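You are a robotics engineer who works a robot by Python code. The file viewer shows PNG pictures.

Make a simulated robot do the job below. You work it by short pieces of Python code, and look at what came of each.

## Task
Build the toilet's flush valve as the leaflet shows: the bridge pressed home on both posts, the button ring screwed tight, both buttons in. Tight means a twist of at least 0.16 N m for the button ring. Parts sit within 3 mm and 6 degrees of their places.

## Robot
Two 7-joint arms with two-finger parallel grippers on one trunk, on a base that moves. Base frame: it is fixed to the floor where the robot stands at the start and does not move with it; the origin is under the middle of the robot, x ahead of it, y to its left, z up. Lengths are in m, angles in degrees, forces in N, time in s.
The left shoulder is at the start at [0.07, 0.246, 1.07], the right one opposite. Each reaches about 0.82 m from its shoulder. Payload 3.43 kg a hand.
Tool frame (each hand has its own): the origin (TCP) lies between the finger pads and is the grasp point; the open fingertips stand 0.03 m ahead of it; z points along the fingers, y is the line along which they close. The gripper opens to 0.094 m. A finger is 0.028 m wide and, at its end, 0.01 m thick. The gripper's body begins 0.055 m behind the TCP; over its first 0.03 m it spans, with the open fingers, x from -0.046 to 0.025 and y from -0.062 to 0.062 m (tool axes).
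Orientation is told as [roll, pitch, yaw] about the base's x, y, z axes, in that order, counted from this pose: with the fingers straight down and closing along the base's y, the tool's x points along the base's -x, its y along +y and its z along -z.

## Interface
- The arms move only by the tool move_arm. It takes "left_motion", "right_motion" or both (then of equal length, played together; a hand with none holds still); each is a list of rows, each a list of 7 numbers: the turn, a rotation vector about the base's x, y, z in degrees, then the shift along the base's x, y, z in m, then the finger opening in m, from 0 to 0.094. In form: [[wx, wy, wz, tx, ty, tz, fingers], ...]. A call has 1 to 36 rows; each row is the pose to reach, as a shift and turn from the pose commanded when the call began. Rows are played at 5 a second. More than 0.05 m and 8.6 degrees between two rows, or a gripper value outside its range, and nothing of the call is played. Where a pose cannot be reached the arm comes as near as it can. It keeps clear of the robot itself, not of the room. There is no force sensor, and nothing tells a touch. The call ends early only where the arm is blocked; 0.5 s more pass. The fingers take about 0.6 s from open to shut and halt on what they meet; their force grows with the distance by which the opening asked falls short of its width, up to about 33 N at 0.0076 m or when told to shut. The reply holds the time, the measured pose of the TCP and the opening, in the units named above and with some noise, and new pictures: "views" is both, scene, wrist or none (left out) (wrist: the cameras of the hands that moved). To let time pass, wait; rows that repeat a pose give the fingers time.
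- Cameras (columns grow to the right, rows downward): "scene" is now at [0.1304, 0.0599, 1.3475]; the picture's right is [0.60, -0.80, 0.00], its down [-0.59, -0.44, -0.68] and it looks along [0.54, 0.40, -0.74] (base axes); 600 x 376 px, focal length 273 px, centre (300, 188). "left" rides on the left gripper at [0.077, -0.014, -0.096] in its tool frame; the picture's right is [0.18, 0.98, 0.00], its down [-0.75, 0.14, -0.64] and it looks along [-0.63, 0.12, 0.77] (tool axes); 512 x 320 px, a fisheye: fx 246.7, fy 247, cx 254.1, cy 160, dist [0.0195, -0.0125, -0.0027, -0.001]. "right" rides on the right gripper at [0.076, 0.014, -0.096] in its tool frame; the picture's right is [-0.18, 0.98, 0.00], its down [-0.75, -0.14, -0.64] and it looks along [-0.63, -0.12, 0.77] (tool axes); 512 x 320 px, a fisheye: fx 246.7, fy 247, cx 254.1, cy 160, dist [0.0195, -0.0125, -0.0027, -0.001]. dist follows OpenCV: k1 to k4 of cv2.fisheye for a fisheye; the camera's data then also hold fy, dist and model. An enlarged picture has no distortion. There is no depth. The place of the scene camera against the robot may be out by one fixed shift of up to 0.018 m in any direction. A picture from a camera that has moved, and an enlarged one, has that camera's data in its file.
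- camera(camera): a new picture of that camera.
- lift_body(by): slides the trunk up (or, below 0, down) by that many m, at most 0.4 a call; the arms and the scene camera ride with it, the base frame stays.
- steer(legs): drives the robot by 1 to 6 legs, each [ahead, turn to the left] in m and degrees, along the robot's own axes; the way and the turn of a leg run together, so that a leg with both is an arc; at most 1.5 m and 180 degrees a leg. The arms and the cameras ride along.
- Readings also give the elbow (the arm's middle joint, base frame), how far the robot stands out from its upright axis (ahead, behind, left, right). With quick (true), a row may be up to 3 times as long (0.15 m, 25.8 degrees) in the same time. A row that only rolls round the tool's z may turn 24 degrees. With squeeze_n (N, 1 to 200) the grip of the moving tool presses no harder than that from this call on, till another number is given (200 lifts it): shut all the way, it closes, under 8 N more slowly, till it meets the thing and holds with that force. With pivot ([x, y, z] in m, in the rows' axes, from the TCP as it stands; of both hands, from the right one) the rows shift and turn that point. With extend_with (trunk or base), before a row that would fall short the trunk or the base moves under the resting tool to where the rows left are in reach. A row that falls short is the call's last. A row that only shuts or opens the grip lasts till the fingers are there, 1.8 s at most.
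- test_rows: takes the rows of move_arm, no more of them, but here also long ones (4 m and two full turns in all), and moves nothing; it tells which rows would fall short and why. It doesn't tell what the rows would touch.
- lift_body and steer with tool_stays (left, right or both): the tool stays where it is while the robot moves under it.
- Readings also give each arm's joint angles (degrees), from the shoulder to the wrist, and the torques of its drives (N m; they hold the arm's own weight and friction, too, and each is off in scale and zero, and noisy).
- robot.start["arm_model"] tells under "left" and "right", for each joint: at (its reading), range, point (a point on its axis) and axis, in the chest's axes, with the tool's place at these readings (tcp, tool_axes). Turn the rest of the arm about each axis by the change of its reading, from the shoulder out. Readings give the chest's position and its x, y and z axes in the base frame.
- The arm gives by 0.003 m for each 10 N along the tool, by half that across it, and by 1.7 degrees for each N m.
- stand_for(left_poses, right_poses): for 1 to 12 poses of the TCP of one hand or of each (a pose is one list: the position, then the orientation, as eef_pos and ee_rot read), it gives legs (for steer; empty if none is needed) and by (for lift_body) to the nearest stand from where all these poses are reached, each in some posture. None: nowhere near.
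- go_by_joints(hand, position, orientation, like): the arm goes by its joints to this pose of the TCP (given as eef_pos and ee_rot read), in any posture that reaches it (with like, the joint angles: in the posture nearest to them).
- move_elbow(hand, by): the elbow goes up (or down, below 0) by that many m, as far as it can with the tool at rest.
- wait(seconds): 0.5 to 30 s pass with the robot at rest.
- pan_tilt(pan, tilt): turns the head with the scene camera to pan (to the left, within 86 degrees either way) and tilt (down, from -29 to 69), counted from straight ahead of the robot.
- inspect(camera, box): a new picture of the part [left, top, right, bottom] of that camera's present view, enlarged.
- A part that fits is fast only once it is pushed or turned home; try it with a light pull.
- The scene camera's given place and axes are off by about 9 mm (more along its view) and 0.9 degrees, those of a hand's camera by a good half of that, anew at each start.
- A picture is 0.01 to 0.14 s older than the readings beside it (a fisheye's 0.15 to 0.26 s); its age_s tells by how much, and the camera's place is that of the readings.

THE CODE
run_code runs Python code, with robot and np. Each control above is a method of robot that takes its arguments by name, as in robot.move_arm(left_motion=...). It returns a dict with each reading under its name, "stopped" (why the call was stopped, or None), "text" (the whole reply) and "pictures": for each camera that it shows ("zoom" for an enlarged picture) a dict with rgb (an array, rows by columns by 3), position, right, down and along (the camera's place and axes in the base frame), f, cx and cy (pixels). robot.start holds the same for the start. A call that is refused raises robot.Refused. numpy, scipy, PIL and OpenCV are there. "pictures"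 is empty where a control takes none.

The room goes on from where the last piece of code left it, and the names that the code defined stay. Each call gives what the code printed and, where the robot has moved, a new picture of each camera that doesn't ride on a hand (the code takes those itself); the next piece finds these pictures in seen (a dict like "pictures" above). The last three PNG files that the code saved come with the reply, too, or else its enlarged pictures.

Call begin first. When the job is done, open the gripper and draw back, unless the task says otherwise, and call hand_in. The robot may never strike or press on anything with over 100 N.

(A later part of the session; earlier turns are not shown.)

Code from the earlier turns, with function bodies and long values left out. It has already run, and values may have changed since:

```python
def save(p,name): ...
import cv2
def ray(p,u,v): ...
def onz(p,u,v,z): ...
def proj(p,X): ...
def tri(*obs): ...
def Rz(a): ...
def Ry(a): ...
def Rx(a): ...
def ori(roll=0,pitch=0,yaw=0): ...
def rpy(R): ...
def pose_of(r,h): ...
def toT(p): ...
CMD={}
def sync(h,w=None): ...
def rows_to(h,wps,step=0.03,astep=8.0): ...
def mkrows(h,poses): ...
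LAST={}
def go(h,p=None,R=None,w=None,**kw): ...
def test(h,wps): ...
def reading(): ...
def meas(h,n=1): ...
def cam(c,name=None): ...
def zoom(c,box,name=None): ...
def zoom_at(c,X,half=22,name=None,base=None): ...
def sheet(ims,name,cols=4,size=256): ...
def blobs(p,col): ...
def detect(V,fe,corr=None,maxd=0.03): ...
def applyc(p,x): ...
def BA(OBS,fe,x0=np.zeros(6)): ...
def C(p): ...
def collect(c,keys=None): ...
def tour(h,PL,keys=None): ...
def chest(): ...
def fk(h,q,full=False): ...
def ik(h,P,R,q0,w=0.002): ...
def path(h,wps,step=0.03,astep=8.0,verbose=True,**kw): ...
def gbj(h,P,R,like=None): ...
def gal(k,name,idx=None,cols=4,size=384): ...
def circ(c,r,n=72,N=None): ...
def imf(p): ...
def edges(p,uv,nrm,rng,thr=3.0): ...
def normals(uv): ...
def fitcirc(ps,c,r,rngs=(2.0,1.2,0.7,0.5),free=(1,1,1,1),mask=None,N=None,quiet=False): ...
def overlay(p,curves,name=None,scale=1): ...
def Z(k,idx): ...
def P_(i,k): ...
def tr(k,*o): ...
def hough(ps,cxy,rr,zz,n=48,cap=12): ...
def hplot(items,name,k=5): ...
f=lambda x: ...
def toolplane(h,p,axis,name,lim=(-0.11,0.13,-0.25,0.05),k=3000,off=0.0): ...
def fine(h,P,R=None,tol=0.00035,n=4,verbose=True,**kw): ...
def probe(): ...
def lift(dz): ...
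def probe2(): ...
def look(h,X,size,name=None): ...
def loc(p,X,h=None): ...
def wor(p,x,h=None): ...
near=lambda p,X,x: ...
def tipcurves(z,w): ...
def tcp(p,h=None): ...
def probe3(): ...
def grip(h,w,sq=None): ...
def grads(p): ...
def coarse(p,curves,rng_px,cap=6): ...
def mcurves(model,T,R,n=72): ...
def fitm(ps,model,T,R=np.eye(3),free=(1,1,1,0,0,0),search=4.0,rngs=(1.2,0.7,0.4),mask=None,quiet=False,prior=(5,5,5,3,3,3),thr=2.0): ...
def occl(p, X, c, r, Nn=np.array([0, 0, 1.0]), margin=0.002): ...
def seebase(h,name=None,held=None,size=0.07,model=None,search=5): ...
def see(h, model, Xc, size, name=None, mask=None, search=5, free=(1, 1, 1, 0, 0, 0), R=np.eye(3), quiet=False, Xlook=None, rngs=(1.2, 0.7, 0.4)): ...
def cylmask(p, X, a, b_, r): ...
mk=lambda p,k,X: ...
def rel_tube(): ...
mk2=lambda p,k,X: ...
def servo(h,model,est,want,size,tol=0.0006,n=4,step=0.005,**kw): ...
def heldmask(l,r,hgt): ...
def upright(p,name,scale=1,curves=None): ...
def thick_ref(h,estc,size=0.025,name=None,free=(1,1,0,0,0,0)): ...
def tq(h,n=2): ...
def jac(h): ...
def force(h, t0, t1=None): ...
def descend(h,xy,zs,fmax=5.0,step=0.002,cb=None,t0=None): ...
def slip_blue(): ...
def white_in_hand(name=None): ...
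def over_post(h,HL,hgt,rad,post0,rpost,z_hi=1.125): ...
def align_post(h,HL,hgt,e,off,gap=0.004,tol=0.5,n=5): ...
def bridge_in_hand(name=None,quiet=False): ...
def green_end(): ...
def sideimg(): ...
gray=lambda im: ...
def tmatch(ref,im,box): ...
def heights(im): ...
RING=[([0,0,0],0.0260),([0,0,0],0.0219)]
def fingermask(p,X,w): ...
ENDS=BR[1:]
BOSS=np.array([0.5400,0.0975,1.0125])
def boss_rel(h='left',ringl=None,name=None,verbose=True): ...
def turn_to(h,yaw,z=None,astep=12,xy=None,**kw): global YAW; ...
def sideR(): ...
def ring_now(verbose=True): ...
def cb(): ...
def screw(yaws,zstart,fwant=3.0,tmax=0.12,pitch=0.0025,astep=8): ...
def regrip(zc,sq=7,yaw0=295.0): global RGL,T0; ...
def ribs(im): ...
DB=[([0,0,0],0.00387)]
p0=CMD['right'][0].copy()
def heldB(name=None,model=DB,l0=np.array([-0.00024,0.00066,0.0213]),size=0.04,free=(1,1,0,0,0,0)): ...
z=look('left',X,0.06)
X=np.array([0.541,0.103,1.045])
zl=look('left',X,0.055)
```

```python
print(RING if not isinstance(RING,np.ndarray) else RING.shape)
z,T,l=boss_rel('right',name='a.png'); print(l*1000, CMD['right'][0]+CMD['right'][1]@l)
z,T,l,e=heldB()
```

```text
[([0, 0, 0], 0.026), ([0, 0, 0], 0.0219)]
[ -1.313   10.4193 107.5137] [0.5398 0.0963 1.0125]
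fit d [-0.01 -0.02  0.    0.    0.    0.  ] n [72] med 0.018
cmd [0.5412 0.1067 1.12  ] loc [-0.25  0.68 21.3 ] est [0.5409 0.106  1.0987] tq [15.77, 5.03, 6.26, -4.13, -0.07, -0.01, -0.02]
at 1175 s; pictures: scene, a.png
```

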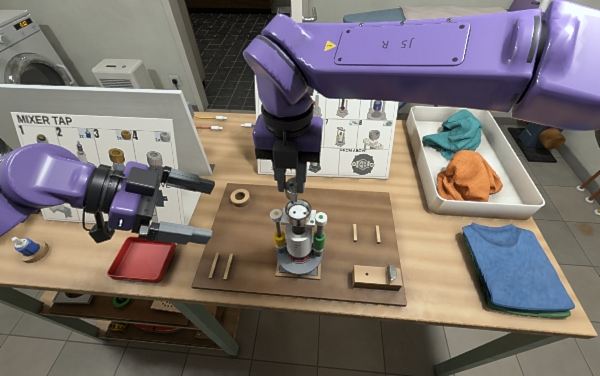

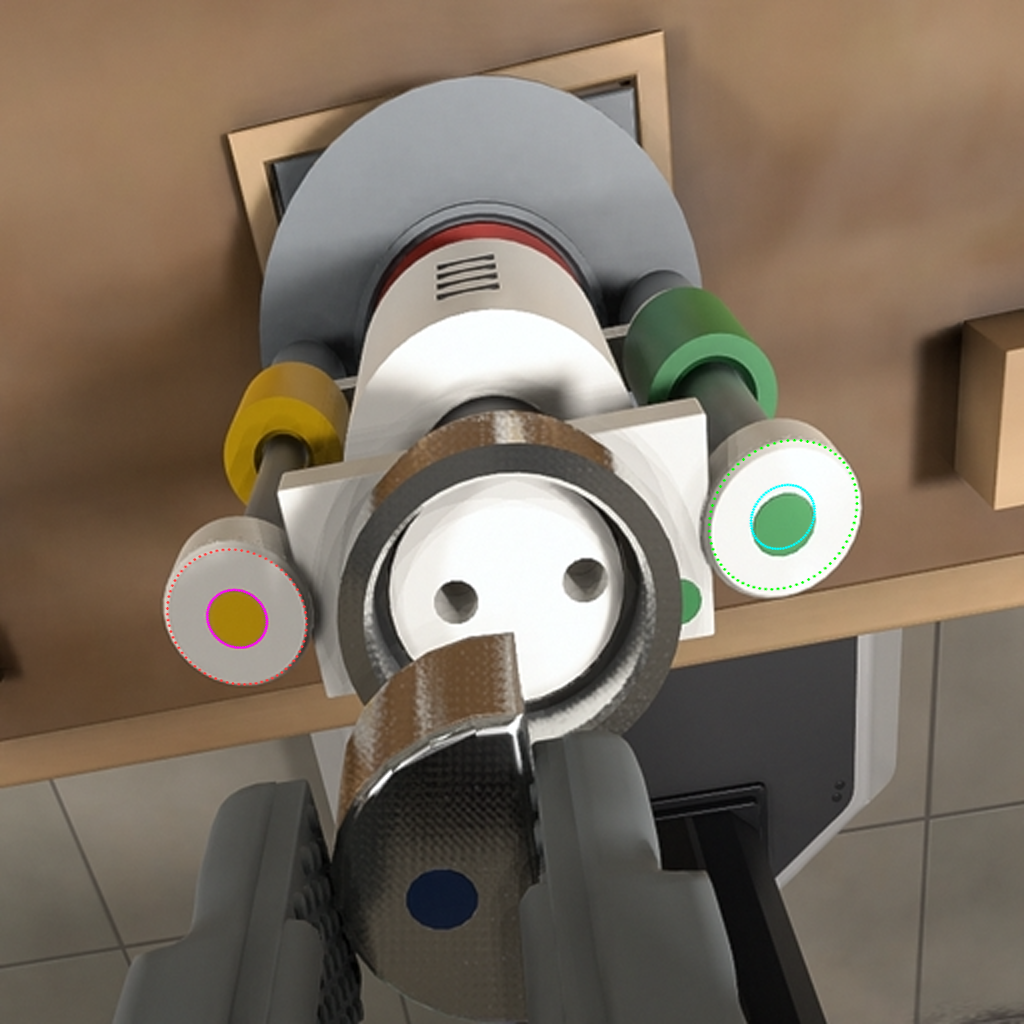

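```python
def brfit(name=None,free=(1,1,1,0,0,1),yaw=-90.5,extra=None):
    h='right'; reading(); c=CMD[h]; w=LAST['r'][h+'_width']; b=C(cam(h)); X0=wor(b,c[1].T@(BOSS-c[0])); z=look(h,X0,0.07)
    def mk(p,k,X): return ~fingermask(p,X,w)
    T,Rm=fitm(z,ENDS,X0,R=Rz(yaw),free=free,mask=mk,search=0,quiet=True,rngs=(2.5,1.5,0.8,0.4))
    l=loc(z,T); Rl=Rm
    a=np.degrees(np.arctan2(Rm[1,0],Rm[0,0]))
    print('boss loc',(l*1000).round(2),'est',c[0]+c[1]@l,'yaw %.2f'%a)
    if name: overlay(z,mcurves(ENDS,T,Rm)+[circ(T+Rm@np.array([-0.008,0,0]),0.00325),circ(T+Rm@np.array([0.0126,0,0]),0.00325),circ(T+[0,0,0.012],0.026)],name,2)
    return z,T,Rm,l
z,T,Rm,l=brfit('a.png')
hb=fitcirc([z],T+Rm@np.array([-0.008,0,0]),0.00325,free=(1,1,0,1),rngs=(1.0,0.6,0.4)); hg=fitcirc([z],T+Rm@np.array([0.0126,0,0]),0.00325,free=(1,1,0,1),rngs=(1.0,0.6,0.4))
print('blue hole loc',loc(z,hb[:3])*1000,'green',loc(z,hg[:3])*1000,(Rm.T@(hb[:3]-T))*1000,(Rm.T@(hg[:3]-T))*1000)
# left view: ring and stem
def stem_left(col='b',name=None,Xc=np.array([0.541,0.103,1.04]),vs=0.008):
    zl=look('left',Xc,0.055)
    Tr,_=fitm(zl,RING,np.array([0.5408,0.097,1.0245]),free=(1,0,1,0,0,0),search=5,quiet=False,rngs=(1.5,0.8,0.4),mask=lambda p,k,X:np.ones(len(X),bool))
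    im=zl['rgb'].astype(int)
    m=(im[...,2]>im[...,0]+35)&(im[...,2]>im[...,1]+22)&(im[...,0]<70) if col=='b' else (im[...,1]>im[...,0]+25)&(im[...,1]>im[...,2]+15)
    n,lab,st,ce=cv2.connectedComponentsWithStats(m.astype(np.uint8))
    uv0=proj(zl,Tr+[0,vs,0.02])[0]
    k=min([k for k in range(1,n) if st[k,4]>100],key=lambda k:np.hypot(*(ce[k]-uv0)))
    ys,xs=np.nonzero(lab==k); P=[]
    for x_,y_ in zip(xs,ys):
        o,d=ray(zl,x_,y_); P.append(o+d*(Tr[1]+vs-o[1])/d[1])
    P=(np.array(P)-Tr)*1000
    for z0 in np.arange(np.floor(P[:,2].min()),P[:,2].max(),4):
        s=P[(P[:,2]>=z0)&(P[:,2]<z0+4)]
        if len(s): print('  h %.0f: u %.2f  w %.1f'%(z0+2,s[:,0].mean(),s[:,0].max()-s[:,0].min()))
    print('tip above ring',P[:,2].min(),'ring',Tr)
    if name: upright(zl,name,2,mcurves(RING,Tr,np.eye(3))+[np.array([Tr+[0,vs,t] for t in np.linspace(0,0.06,40)])])
    return zl,Tr,P
zl,Tr,P=stem_left('b','b.png')
```

```text
boss loc [ -1.75  10.5  107.03] est [0.5394 0.0962 1.013 ] yaw -90.70
c [0.5407 0.1048 1.0115] dia mm 6.97 n 72 med 0.02
c [0.5404 0.0843 1.0115] dia mm 6.92 n 72 med 0.03
blue hole loc [ -1.6695   2.5343 107.0279] green [ -1.7957  23.0015 107.0421] [-7.9695  0.0352  0.    ] [12.4984  0.0268  0.    ]
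fit d [ 0.28  0.26 -0.6   0.    0.    0.  ] n [62, 71] med 0.077
  h 19: u 1.02  w 5.5
  h 23: u 0.89  w 5.6
  h 27: u 0.93  w 5.6
  h 31: u 0.95  w 5.6
  h 35: u 0.99  w 5.6
  h 39: u 1.16  w 5.5
  h 43: u 1.63  w 4.8
tip above ring 17.2961700441272 ring [0.5411 0.0973 1.0239]
at 1175 s; pictures: scene, a.png, b.png
```

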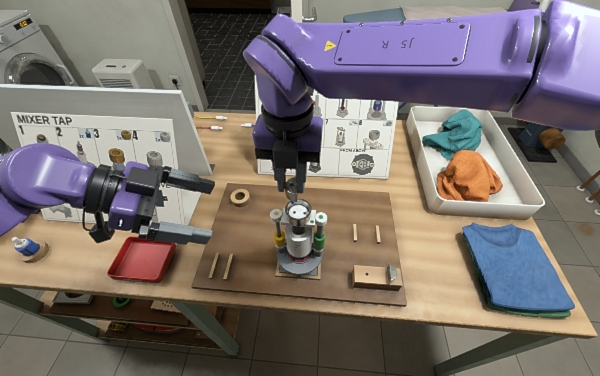

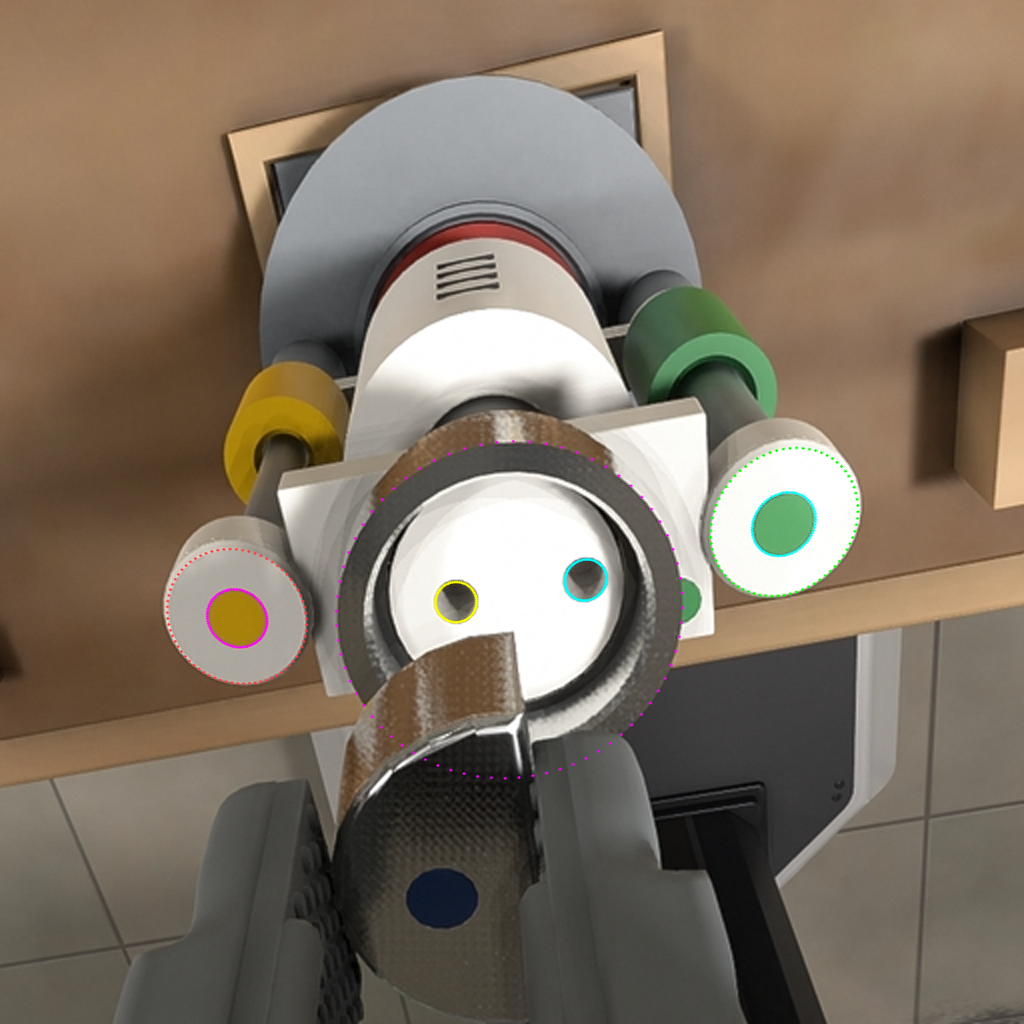

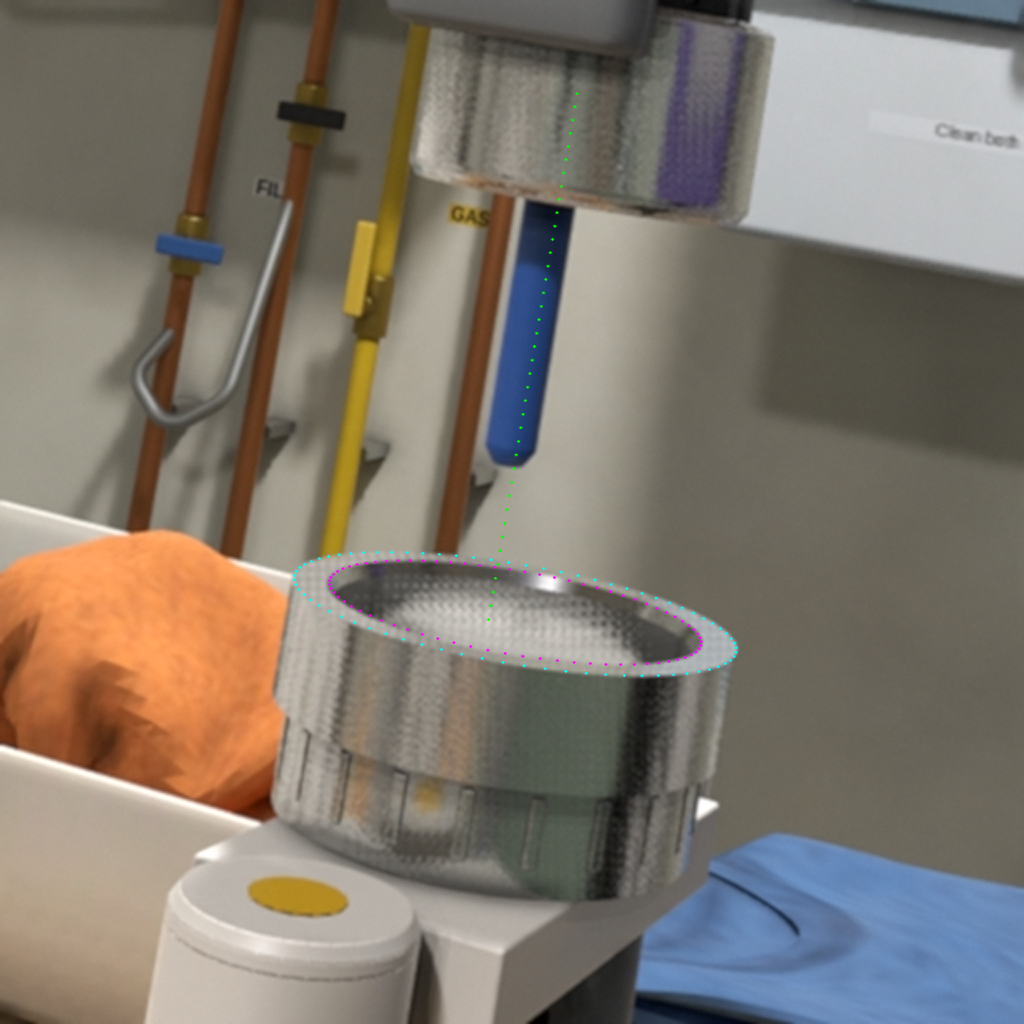

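```python
xy=np.array([0.5402,0.1051])
go('right',[xy[0],xy[1],1.095],ori(0,0,-180.7),step=0.005)
z,T,Rm,l=brfit('a.png'); hl=loc(z,T+Rm@np.array([-0.008,0,0])); print('hole loc',hl*1000)
zl,Tr,P=stem_left('b','b.png')
zs=look('scene',np.array([0.541,0.1,1.025]),0.04,'c.png')
```

```text
right at [0.5391 0.1062 1.0941] rpy [  0.   -0.1 179.4] w 0.0231 err mm [-1.1  1.1 -0.9] J [123.0, 6.1, 70.3, 88.1, 96.4, 93.0, 44.9]
boss loc [-0.59  9.39 82.16] est [0.5395 0.0957 1.0128] yaw -90.76
hole loc [-0.5438  1.3952 82.1603]
fit d [ 0.23  0.41 -0.57  0.    0.    0.  ] n [63, 67] med 0.082
  h -3: u -0.56  w 5.7
  h 1: u -0.67  w 5.8
  h 5: u -0.66  w 5.9
  h 9: u -0.69  w 5.5
  h 13: u -0.53  w 5.5
  h 17: u 1.06  w 2.8
tip above ring -4.310409358153411 ring [0.541  0.0974 1.0239]
at 1178 s; pictures: scene, a.png, b.png, c.png
```

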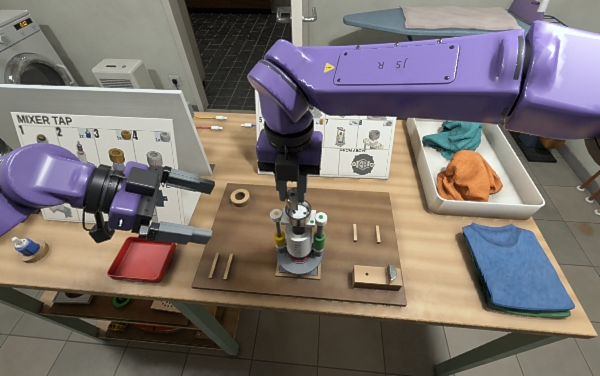

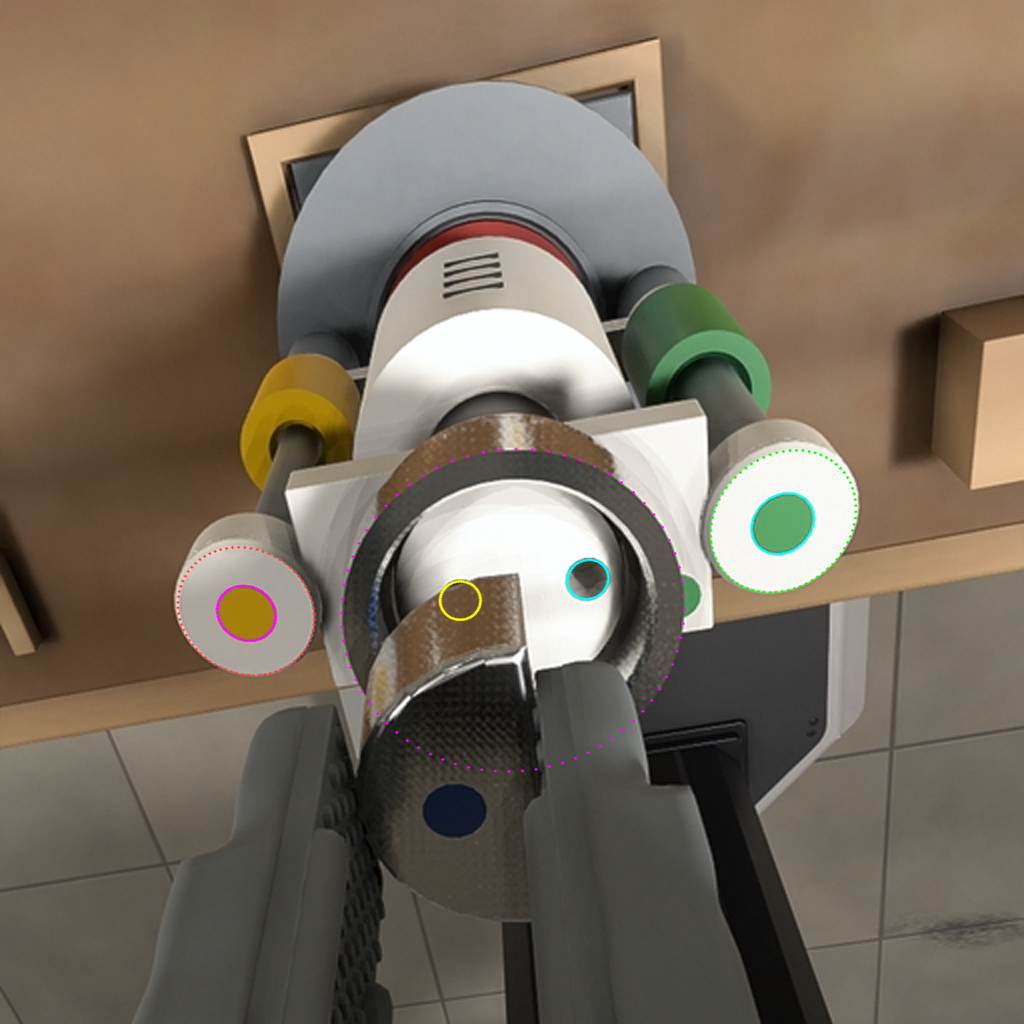

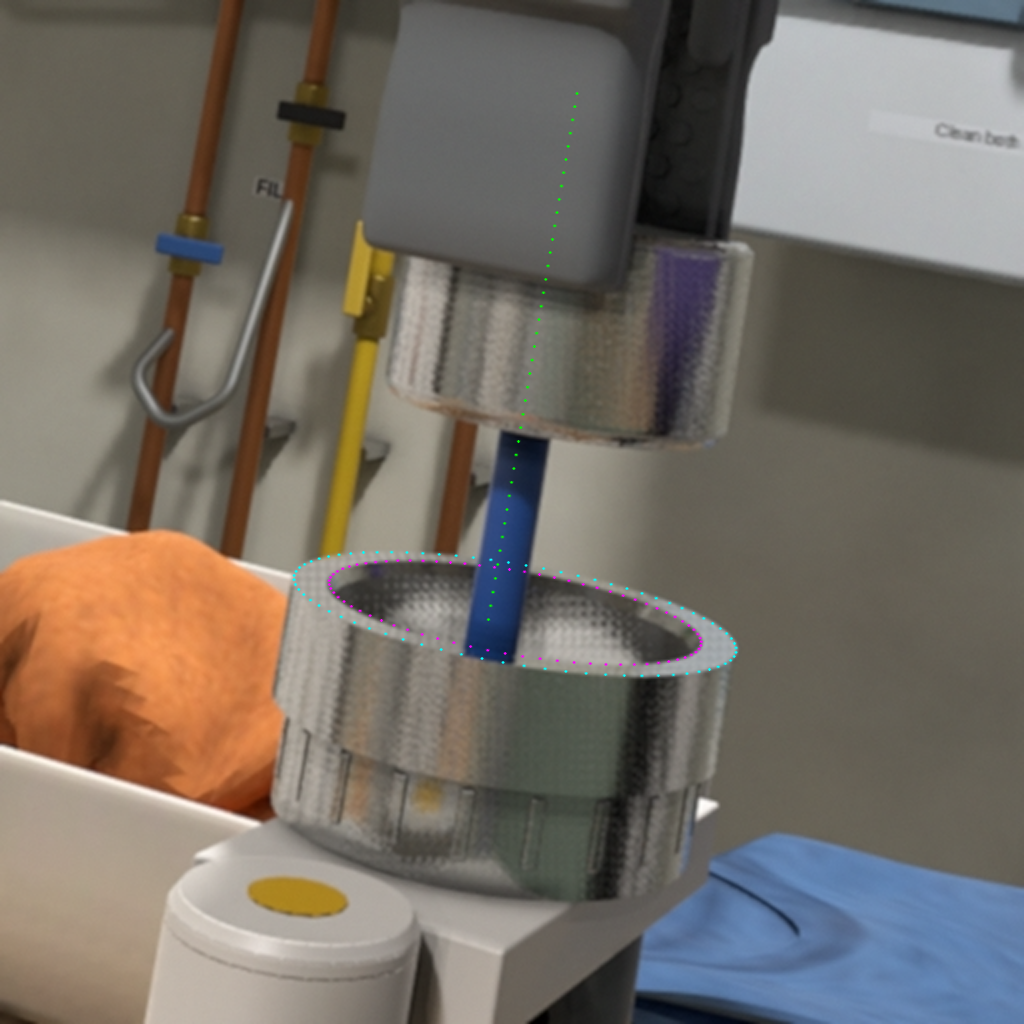

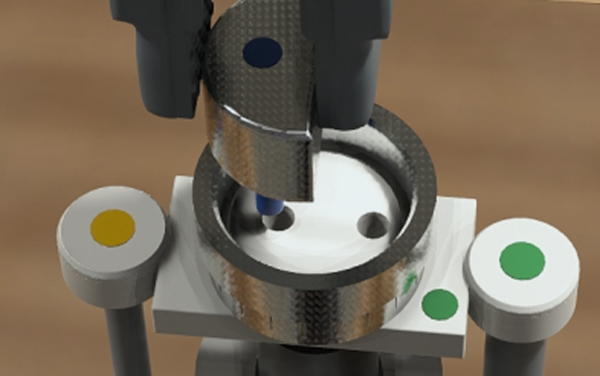

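```python
xy=np.array([0.5408,0.1038])
go('right',[xy[0],xy[1],1.093],step=0.005)
z,T,Rm,l=brfit(); hl=loc(z,T+Rm@np.array([-0.008,0,0])); print('hole loc',hl*1000)
zl,Tr,P=stem_left('b','b.png')
zs=look('scene',np.array([0.541,0.1,1.02]),0.028,'c.png')
```

```text
right at [0.5399 0.1052 1.0914] rpy [  0.   -0.1 179.5] w 0.0231 err mm [-0.9  1.4 -1.6] J [122.8, 6.3, 70.1, 88.3, 96.2, 92.8, 44.9]
boss loc [-1.56  7.88 80.31] est [0.5391 0.0959 1.0127] yaw -90.79
hole loc [-1.5134 -0.117  80.2992]
fit d [ 0.25  0.41 -0.58  0.    0.    0.  ] n [64, 67] med 0.082
  h -3: u -0.18  w 5.7
  h 1: u -0.24  w 5.9
  h 5: u -0.24  w 5.9
  h 9: u -0.24  w 5.5
  h 13: u 0.06  w 5.2
tip above ring -4.237991287967979 ring [0.541  0.0974 1.0239]
at 1179 s; pictures: scene, b.png, c.png
```

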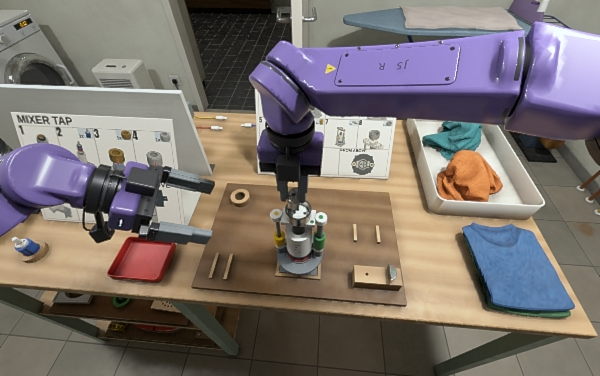

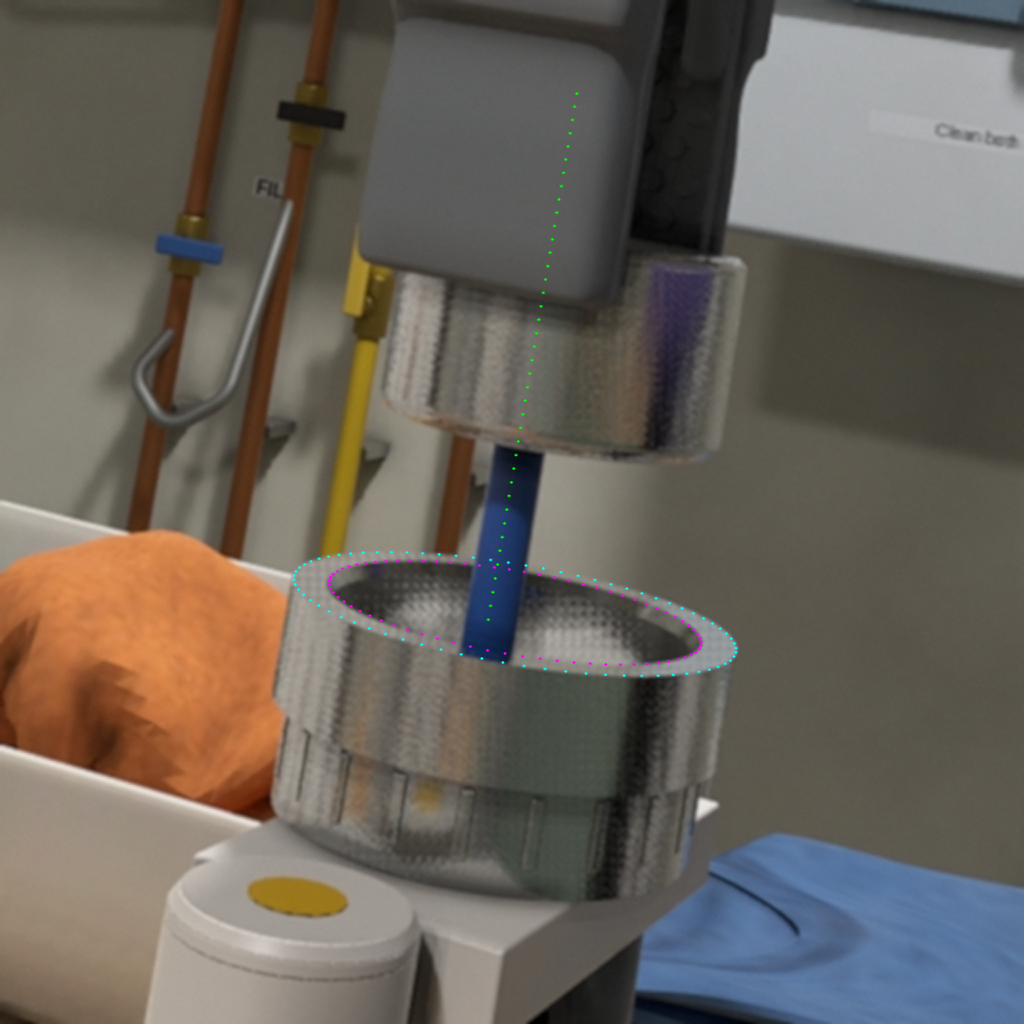

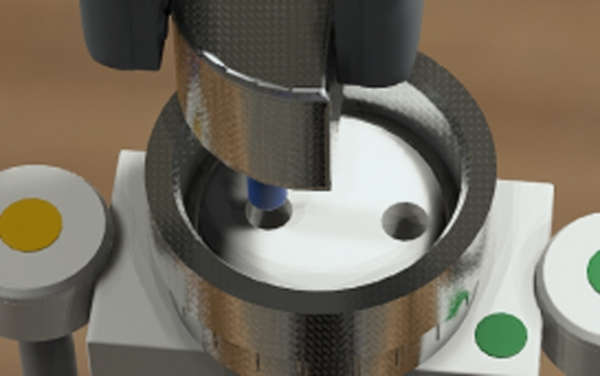

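```python
ok=descend('right',xy,[1.091,1.089,1.087,1.084,1.081,1.077,1.073],fmax=5)
z,T,Rm,l=brfit('a.png'); hl=loc(z,T+Rm@np.array([-0.008,0,0])); print('hole loc',hl*1000)
z,T,l,e=heldB()
zl=look('left',np.array([0.541,0.1,1.03]),0.045); upright(zl,'b.png',2)
zs=look('scene',np.array([0.541,0.1,1.03]),0.035,'c.png')
```

```text
z 1.0910 F [ 0.4 -0.2  0.1] M [-0.01  0.07  0.01]
z 1.0890 F [-0.6 -0.2 -0.3] M [ 0.09 -0.12 -0.03]
z 1.0870 F [1.  0.1 0.3] M [-0.15 -0.03 -0.01]
z 1.0840 F [-0.3  0.2 -0.4] M [-0.11  0.   -0.01]
z 1.0810 F [ 0.2  0.2 -0.5] M [0.   0.06 0.  ]
z 1.0770 F [ 0.2  0.  -0.1] M [ 0.1   0.09 -0.01]
z 1.0730 F [-0.1  0.8  0.6] M [-0.1   0.05  0.03]
boss loc [-1.79  8.24 60.55] est [0.5389 0.0956 1.0125] yaw -90.73
hole loc [-1.7495  0.239  60.5369]
fit d [-0.02 -0.02  0.    0.    0.    0.  ] n [72] med 0.014
cmd [0.5408 0.1038 1.073 ] loc [-0.26  0.68 21.3 ] est [0.5405 0.1031 1.0517] tq [16.38, 4.67, 6.43, -3.68, -0.09, -0.08, -0.04]
at 1194 s; pictures: scene, a.png, b.png, c.png
```

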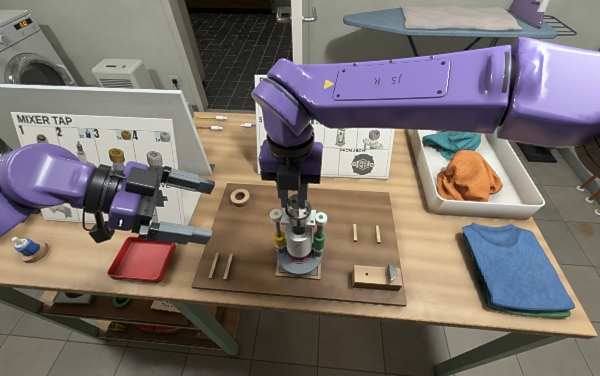

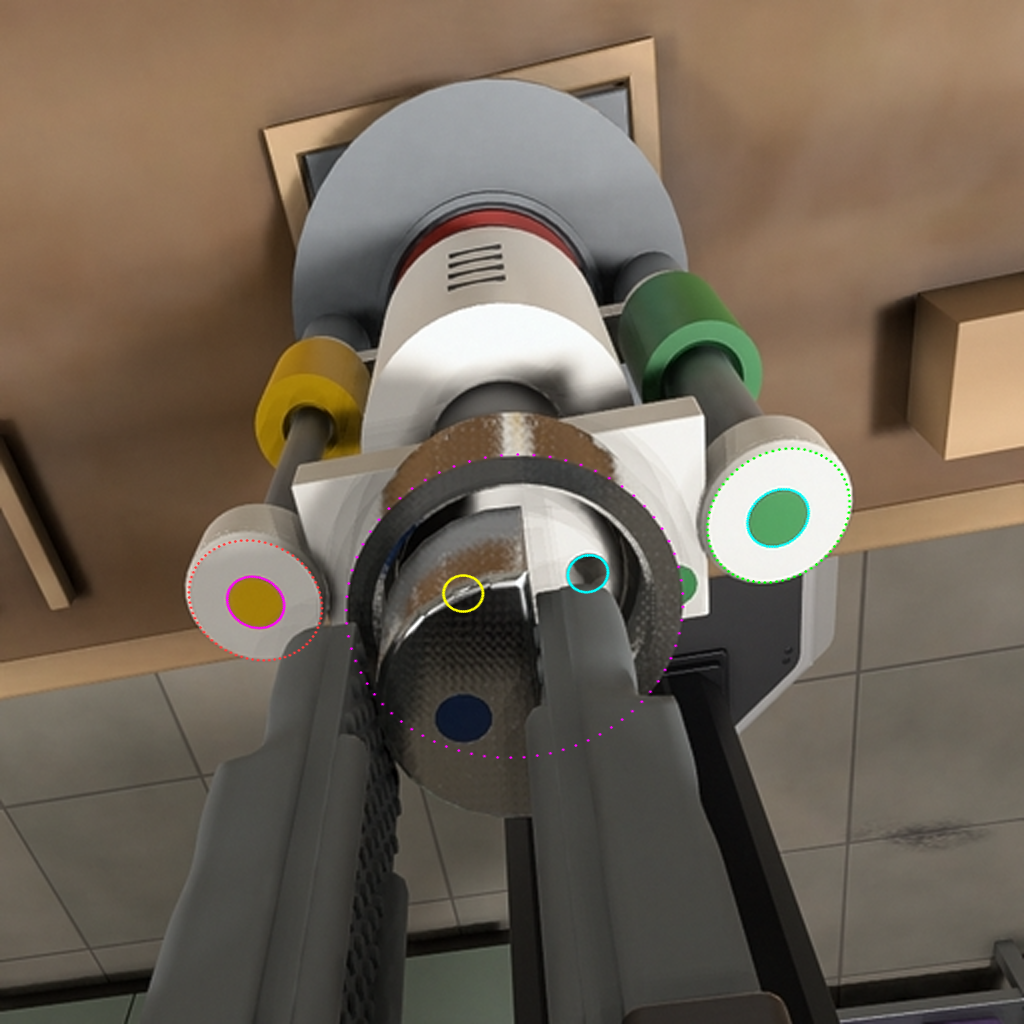

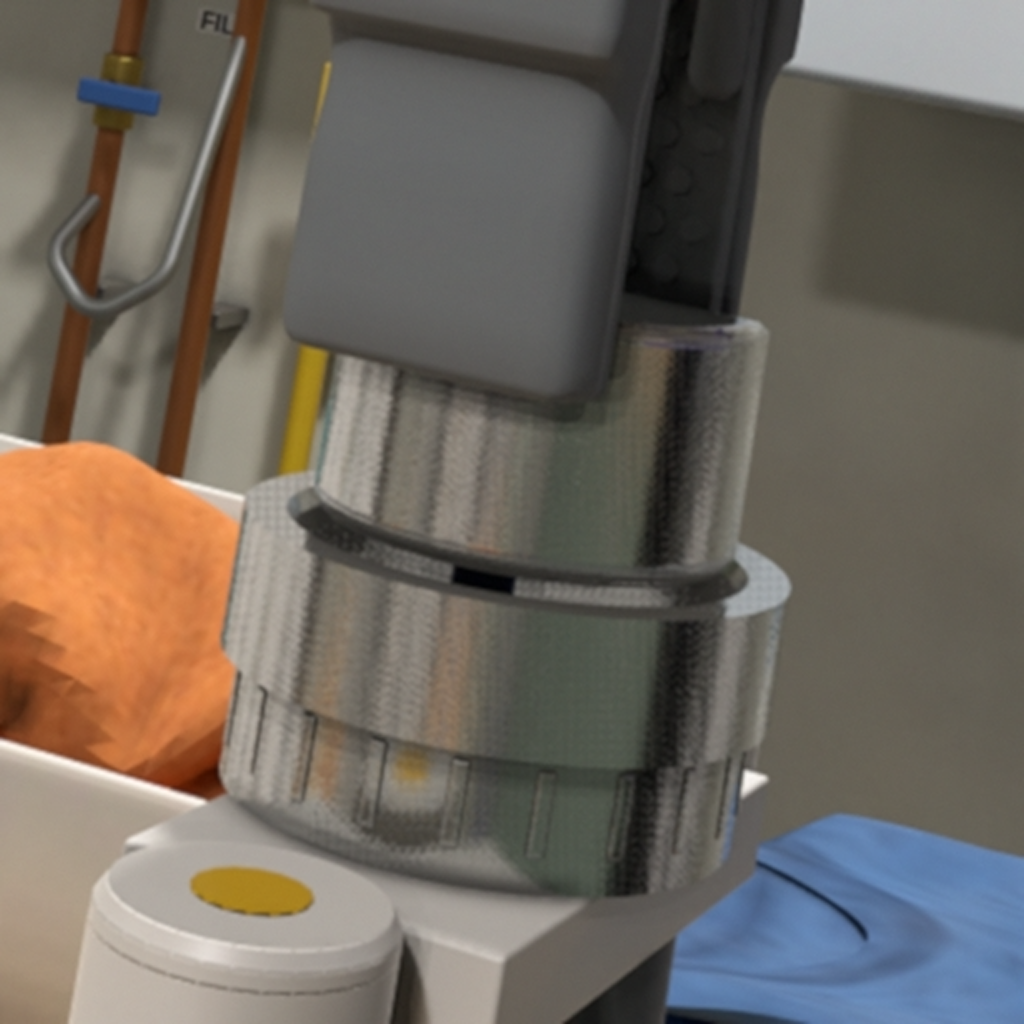

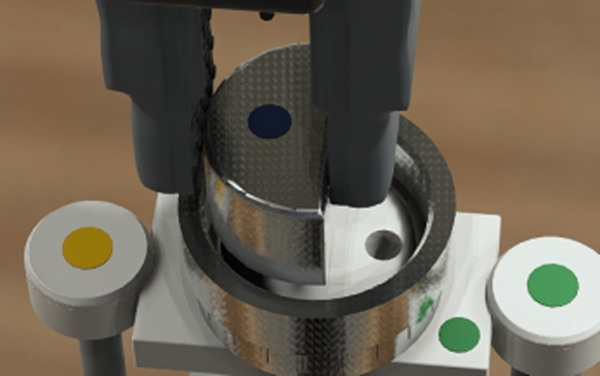

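```python
xy=np.array([0.5404,0.1040])
ok=descend('right',xy,[1.070,1.067,1.064,1.061,1.059,1.0575,1.056],fmax=4)
z,T,Rm,l=brfit('a.png'); hl=loc(z,T+Rm@np.array([-0.008,0,0])); print('hole loc',hl*1000)
z,T,l,e=heldB()
zl=look('left',np.array([0.541,0.1,1.025]),0.045); upright(zl,'b.png',2)
zs=look('scene',np.array([0.541,0.1,1.03]),0.035,'c.png')
```

```text
z 1.0700 F [ 0.9 -0.4 -0.4] M [ 0.09 -0.11 -0.  ]
z 1.0670 F [ 0.8 -0.3  0. ] M [0.09 0.27 0.03]
z 1.0640 F [ 0.   0.7 -0. ] M [-0.09  0.06 -0.05]
z 1.0610 F [-0.2  0.5 -0.3] M [-0.04 -0.05 -0.01]
z 1.0590 F [0.7 1.2 2.2] M [-0.14  0.08 -0.01]
z 1.0575 F [-0.3 -0.4  3.3] M [ 0.09 -0.08  0.01]
z 1.0560 F [ 0.8 -1.   7.6] M [0.01 0.03 0.03]
held up
boss loc [-2.02  8.23 47.43] est [0.5383 0.0958 1.0086] yaw -90.75
hole loc [-1.9735  0.2345 47.4058]
fit d [-0.03 -0.03  0.    0.    0.    0.  ] n [72] med 0.013
cmd [0.5404 0.104  1.056 ] loc [-0.26  0.69 21.3 ] est [0.5401 0.1033 1.0347] tq [13.37, 3.5, 5.25, -2.02, 0.07, -0.09, -0.08]
at 1208 s; pictures: scene, a.png, b.png, c.png
```

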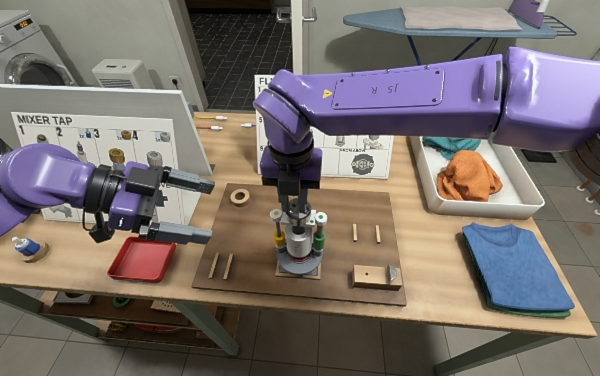

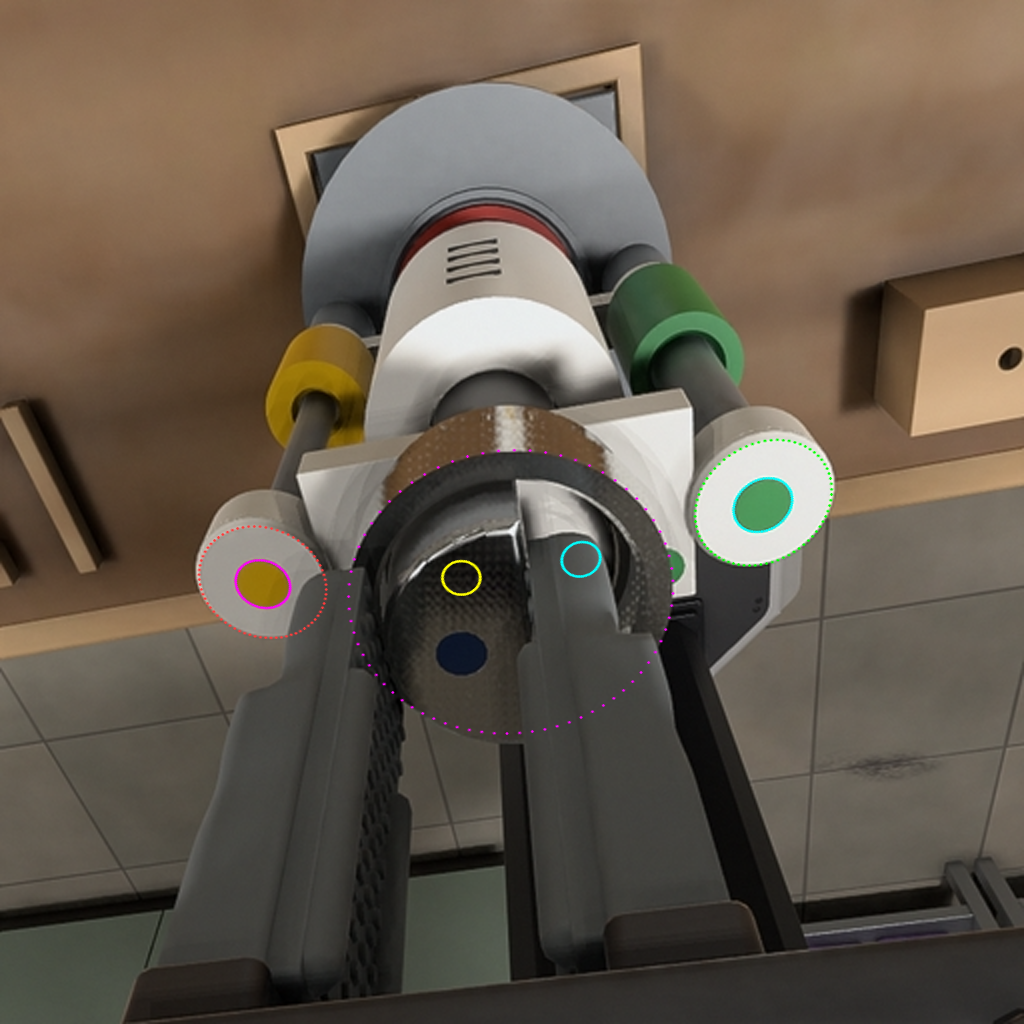

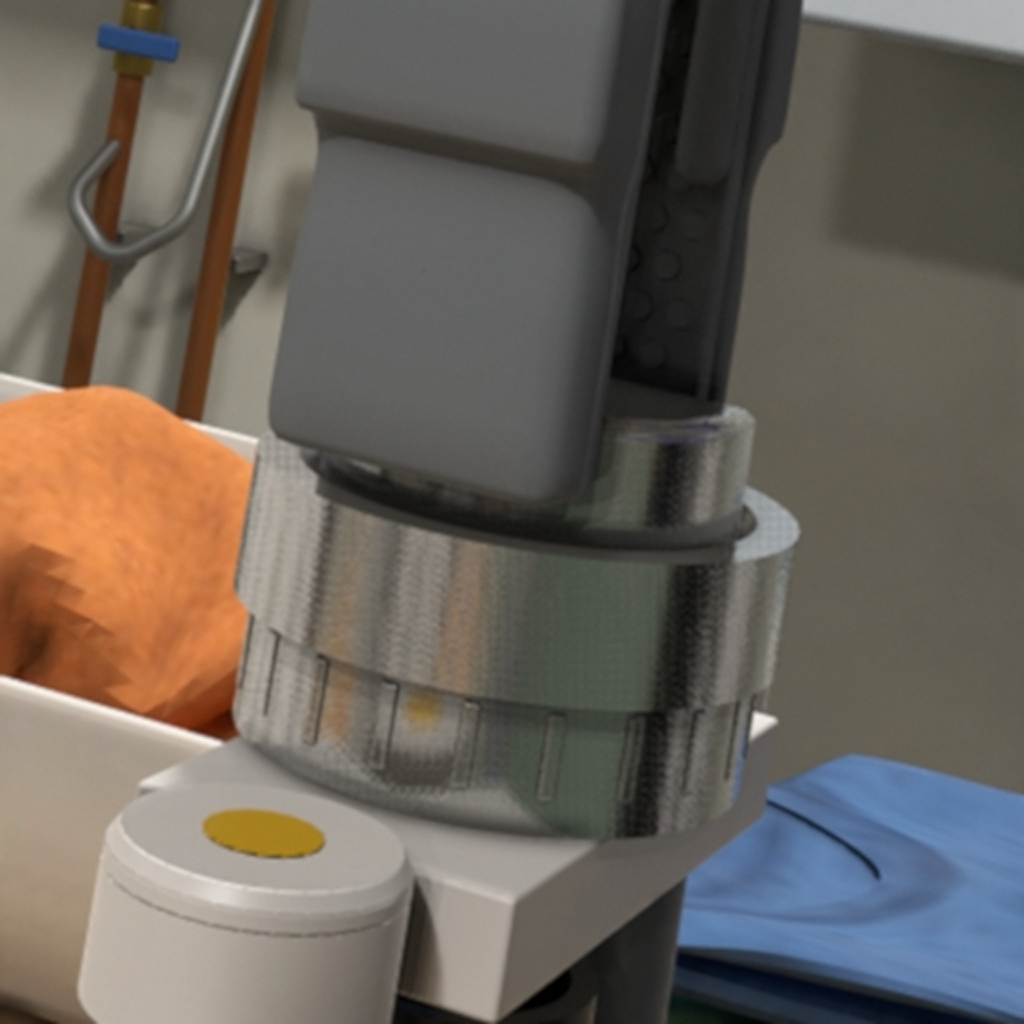

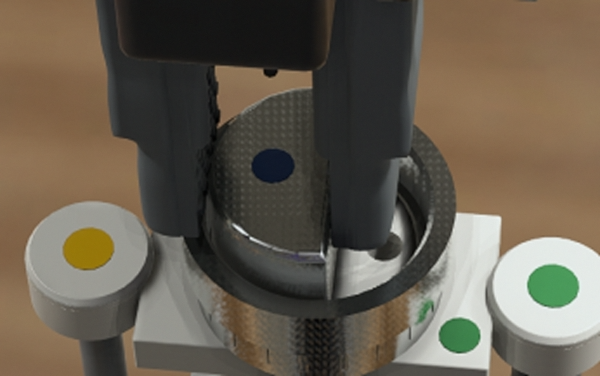

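```python
t0=tq('right',3)
for zc in (1.054,1.052,1.050):
    go('right',[xy[0],xy[1],zc],step=0.002,verbose=False); w=force('right',t0,tq('right')); print(zc,w.round(1))
    z,T,Rm,l=brfit(); z,T,l,e=heldB()
    if w[2]>14: break
zl=look('left',np.array([0.541,0.1,1.025]),0.045); upright(zl,'b.png',2)
go('right',[xy[0],xy[1],1.059],step=0.002,verbose=False); w=force('right',t0,tq('right')); print(w.round(1))
z,T,Rm,l=brfit(); z,T,l,e=heldB()
```

```text
1.054 [-0.5 -1.3  4.2  0.1 -0.2  0. ]
boss loc [-1.96  8.34 47.37] est [0.5383 0.0957 1.0066] yaw -90.71
fit d [-0.03 -0.09  0.    0.    0.    0.  ] n [72] med 0.018
cmd [0.5404 0.104  1.054 ] loc [-0.27  0.75 21.3 ] est [0.5401 0.1033 1.0327] tq [11.48, 2.89, 3.55, -1.89, 0.07, -0.11, -0.04]
1.052 [ 0.2 -1.8  9.   0.2 -0.1  0. ]
boss loc [ 2.02  5.74 38.31] est [0.5423 0.0982 1.0137] yaw -88.73
fit d [-0.03 -0.08  0.    0.    0.    0.  ] n [72] med 0.017
cmd [0.5404 0.104  1.052 ] loc [-0.27  0.74 21.3 ] est [0.5401 0.1033 1.0307] tq [9.69, 1.72, 2.11, -0.84, 0.12, -0.11, 0.02]
1.05 [-0.5 -0.3 12.7  0.1 -0.2 -0. ]
boss loc [ 1.41  5.85 38.35] est [0.5417 0.0981 1.0116] yaw -89.47
fit d [-0.02 -0.06  0.    0.    0.    0.  ] n [72] med 0.016
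cmd [0.5404 0.104  1.05  ] loc [-0.26  0.72 21.3 ] est [0.5401 0.1033 1.0287] tq [8.06, 1.59, 1.17, 0.34, 0.1, 0.12, -0.02]
[-1.1 -0.2 -6.6  0.  -0.2 -0. ]
boss loc [-1.91  8.4  47.41] est [0.5384 0.0956 1.0116] yaw -90.63
fit d [-0.05 -0.06  0.    0.    0.    0.  ] n [72] med 0.013
cmd [0.5404 0.104  1.059 ] loc [-0.29  0.72 21.3 ] est [0.5401 0.1033 1.0377] tq [15.93, 4.58, 6.81, -3.28, -0.08, -0.04, 0.02]
at 1223 s; pictures: scene, b.png
```

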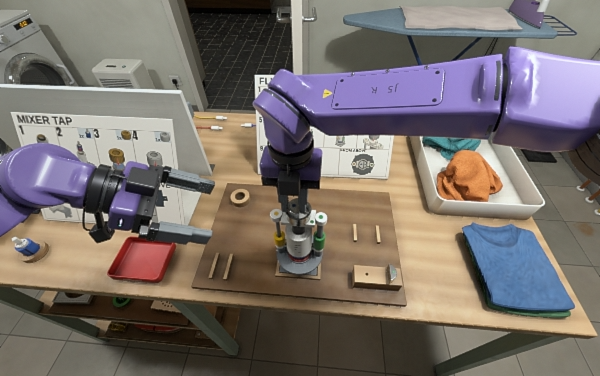

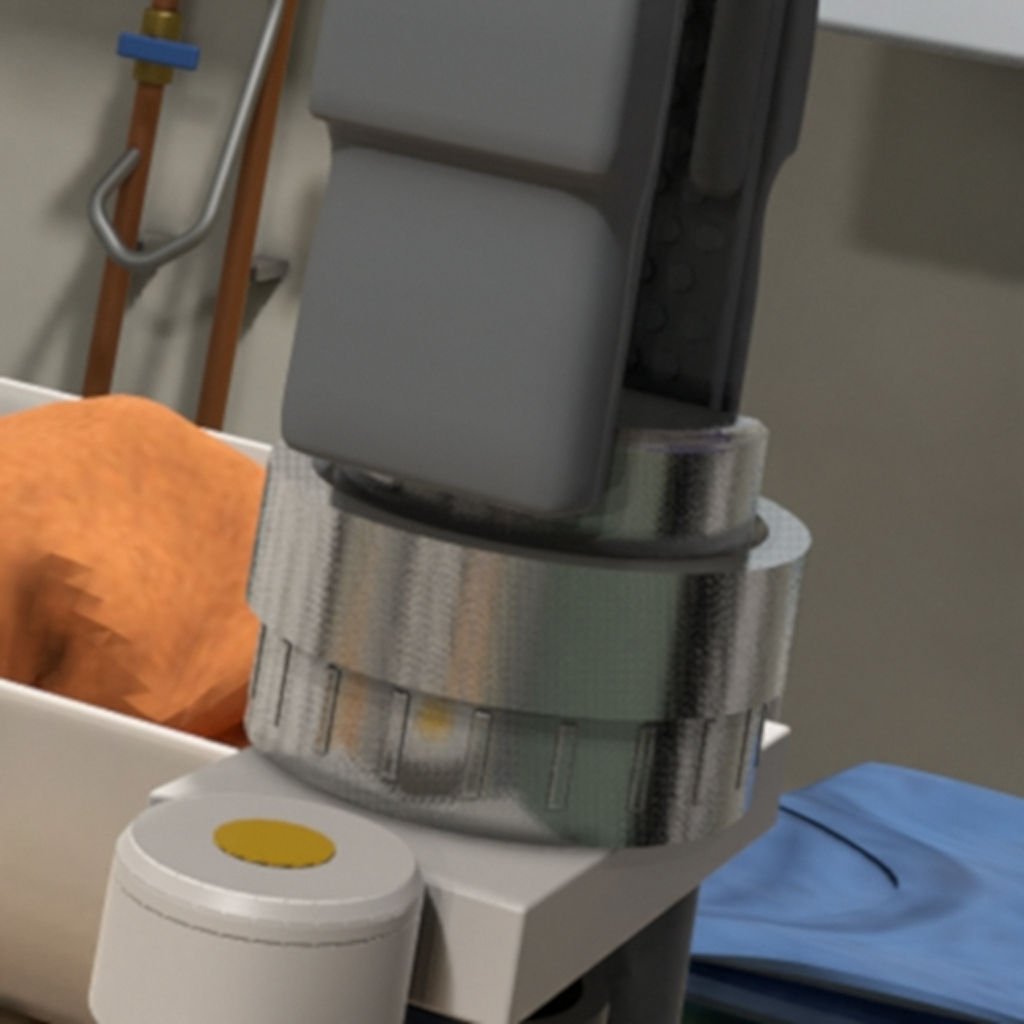

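```python
go('right',[xy[0],xy[1],1.0625],step=0.002,verbose=False); w=force('right',t0,tq('right')); print(w.round(1))
z,T,Rm,l=brfit(); z,T,l,e=heldB()
zl=look('left',np.array([0.541,0.1,1.025]),0.045); upright(zl,'b.png',2)
go('right',[xy[0],xy[1],1.0575],step=0.002,verbose=False); w=force('right',t0,tq('right')); print(w.round(1))
z,T,Rm,l=brfit(); z,T,l,e=heldB()
```

```text
[-1.6  0.2 -7.1  0.1 -0.2  0. ]
boss loc [-1.93  8.04 50.69] est [0.5384 0.096  1.0118] yaw -90.56
fit d [-0.06 -0.07  0.    0.    0.    0.  ] n [72] med 0.014
cmd [0.5404 0.104  1.0625] loc [-0.3   0.73 21.3 ] est [0.5401 0.1033 1.0412] tq [16.19, 4.18, 6.74, -3.44, -0.05, -0.07, -0.05]
[-0.5  0.1 -2.9 -0.  -0.1 -0. ]
boss loc [-1.87  8.31 47.34] est [0.5384 0.0957 1.0102] yaw -90.61
fit d [-0.06 -0.07  0.    0.    0.    0.  ] n [72] med 0.013
cmd [0.5404 0.104  1.0575] loc [-0.3   0.73 21.3 ] est [0.5401 0.1033 1.0362] tq [14.57, 3.42, 5.38, -2.97, 0.0, -0.04, -0.06]
at 1230 s; pictures: scene, b.png
```

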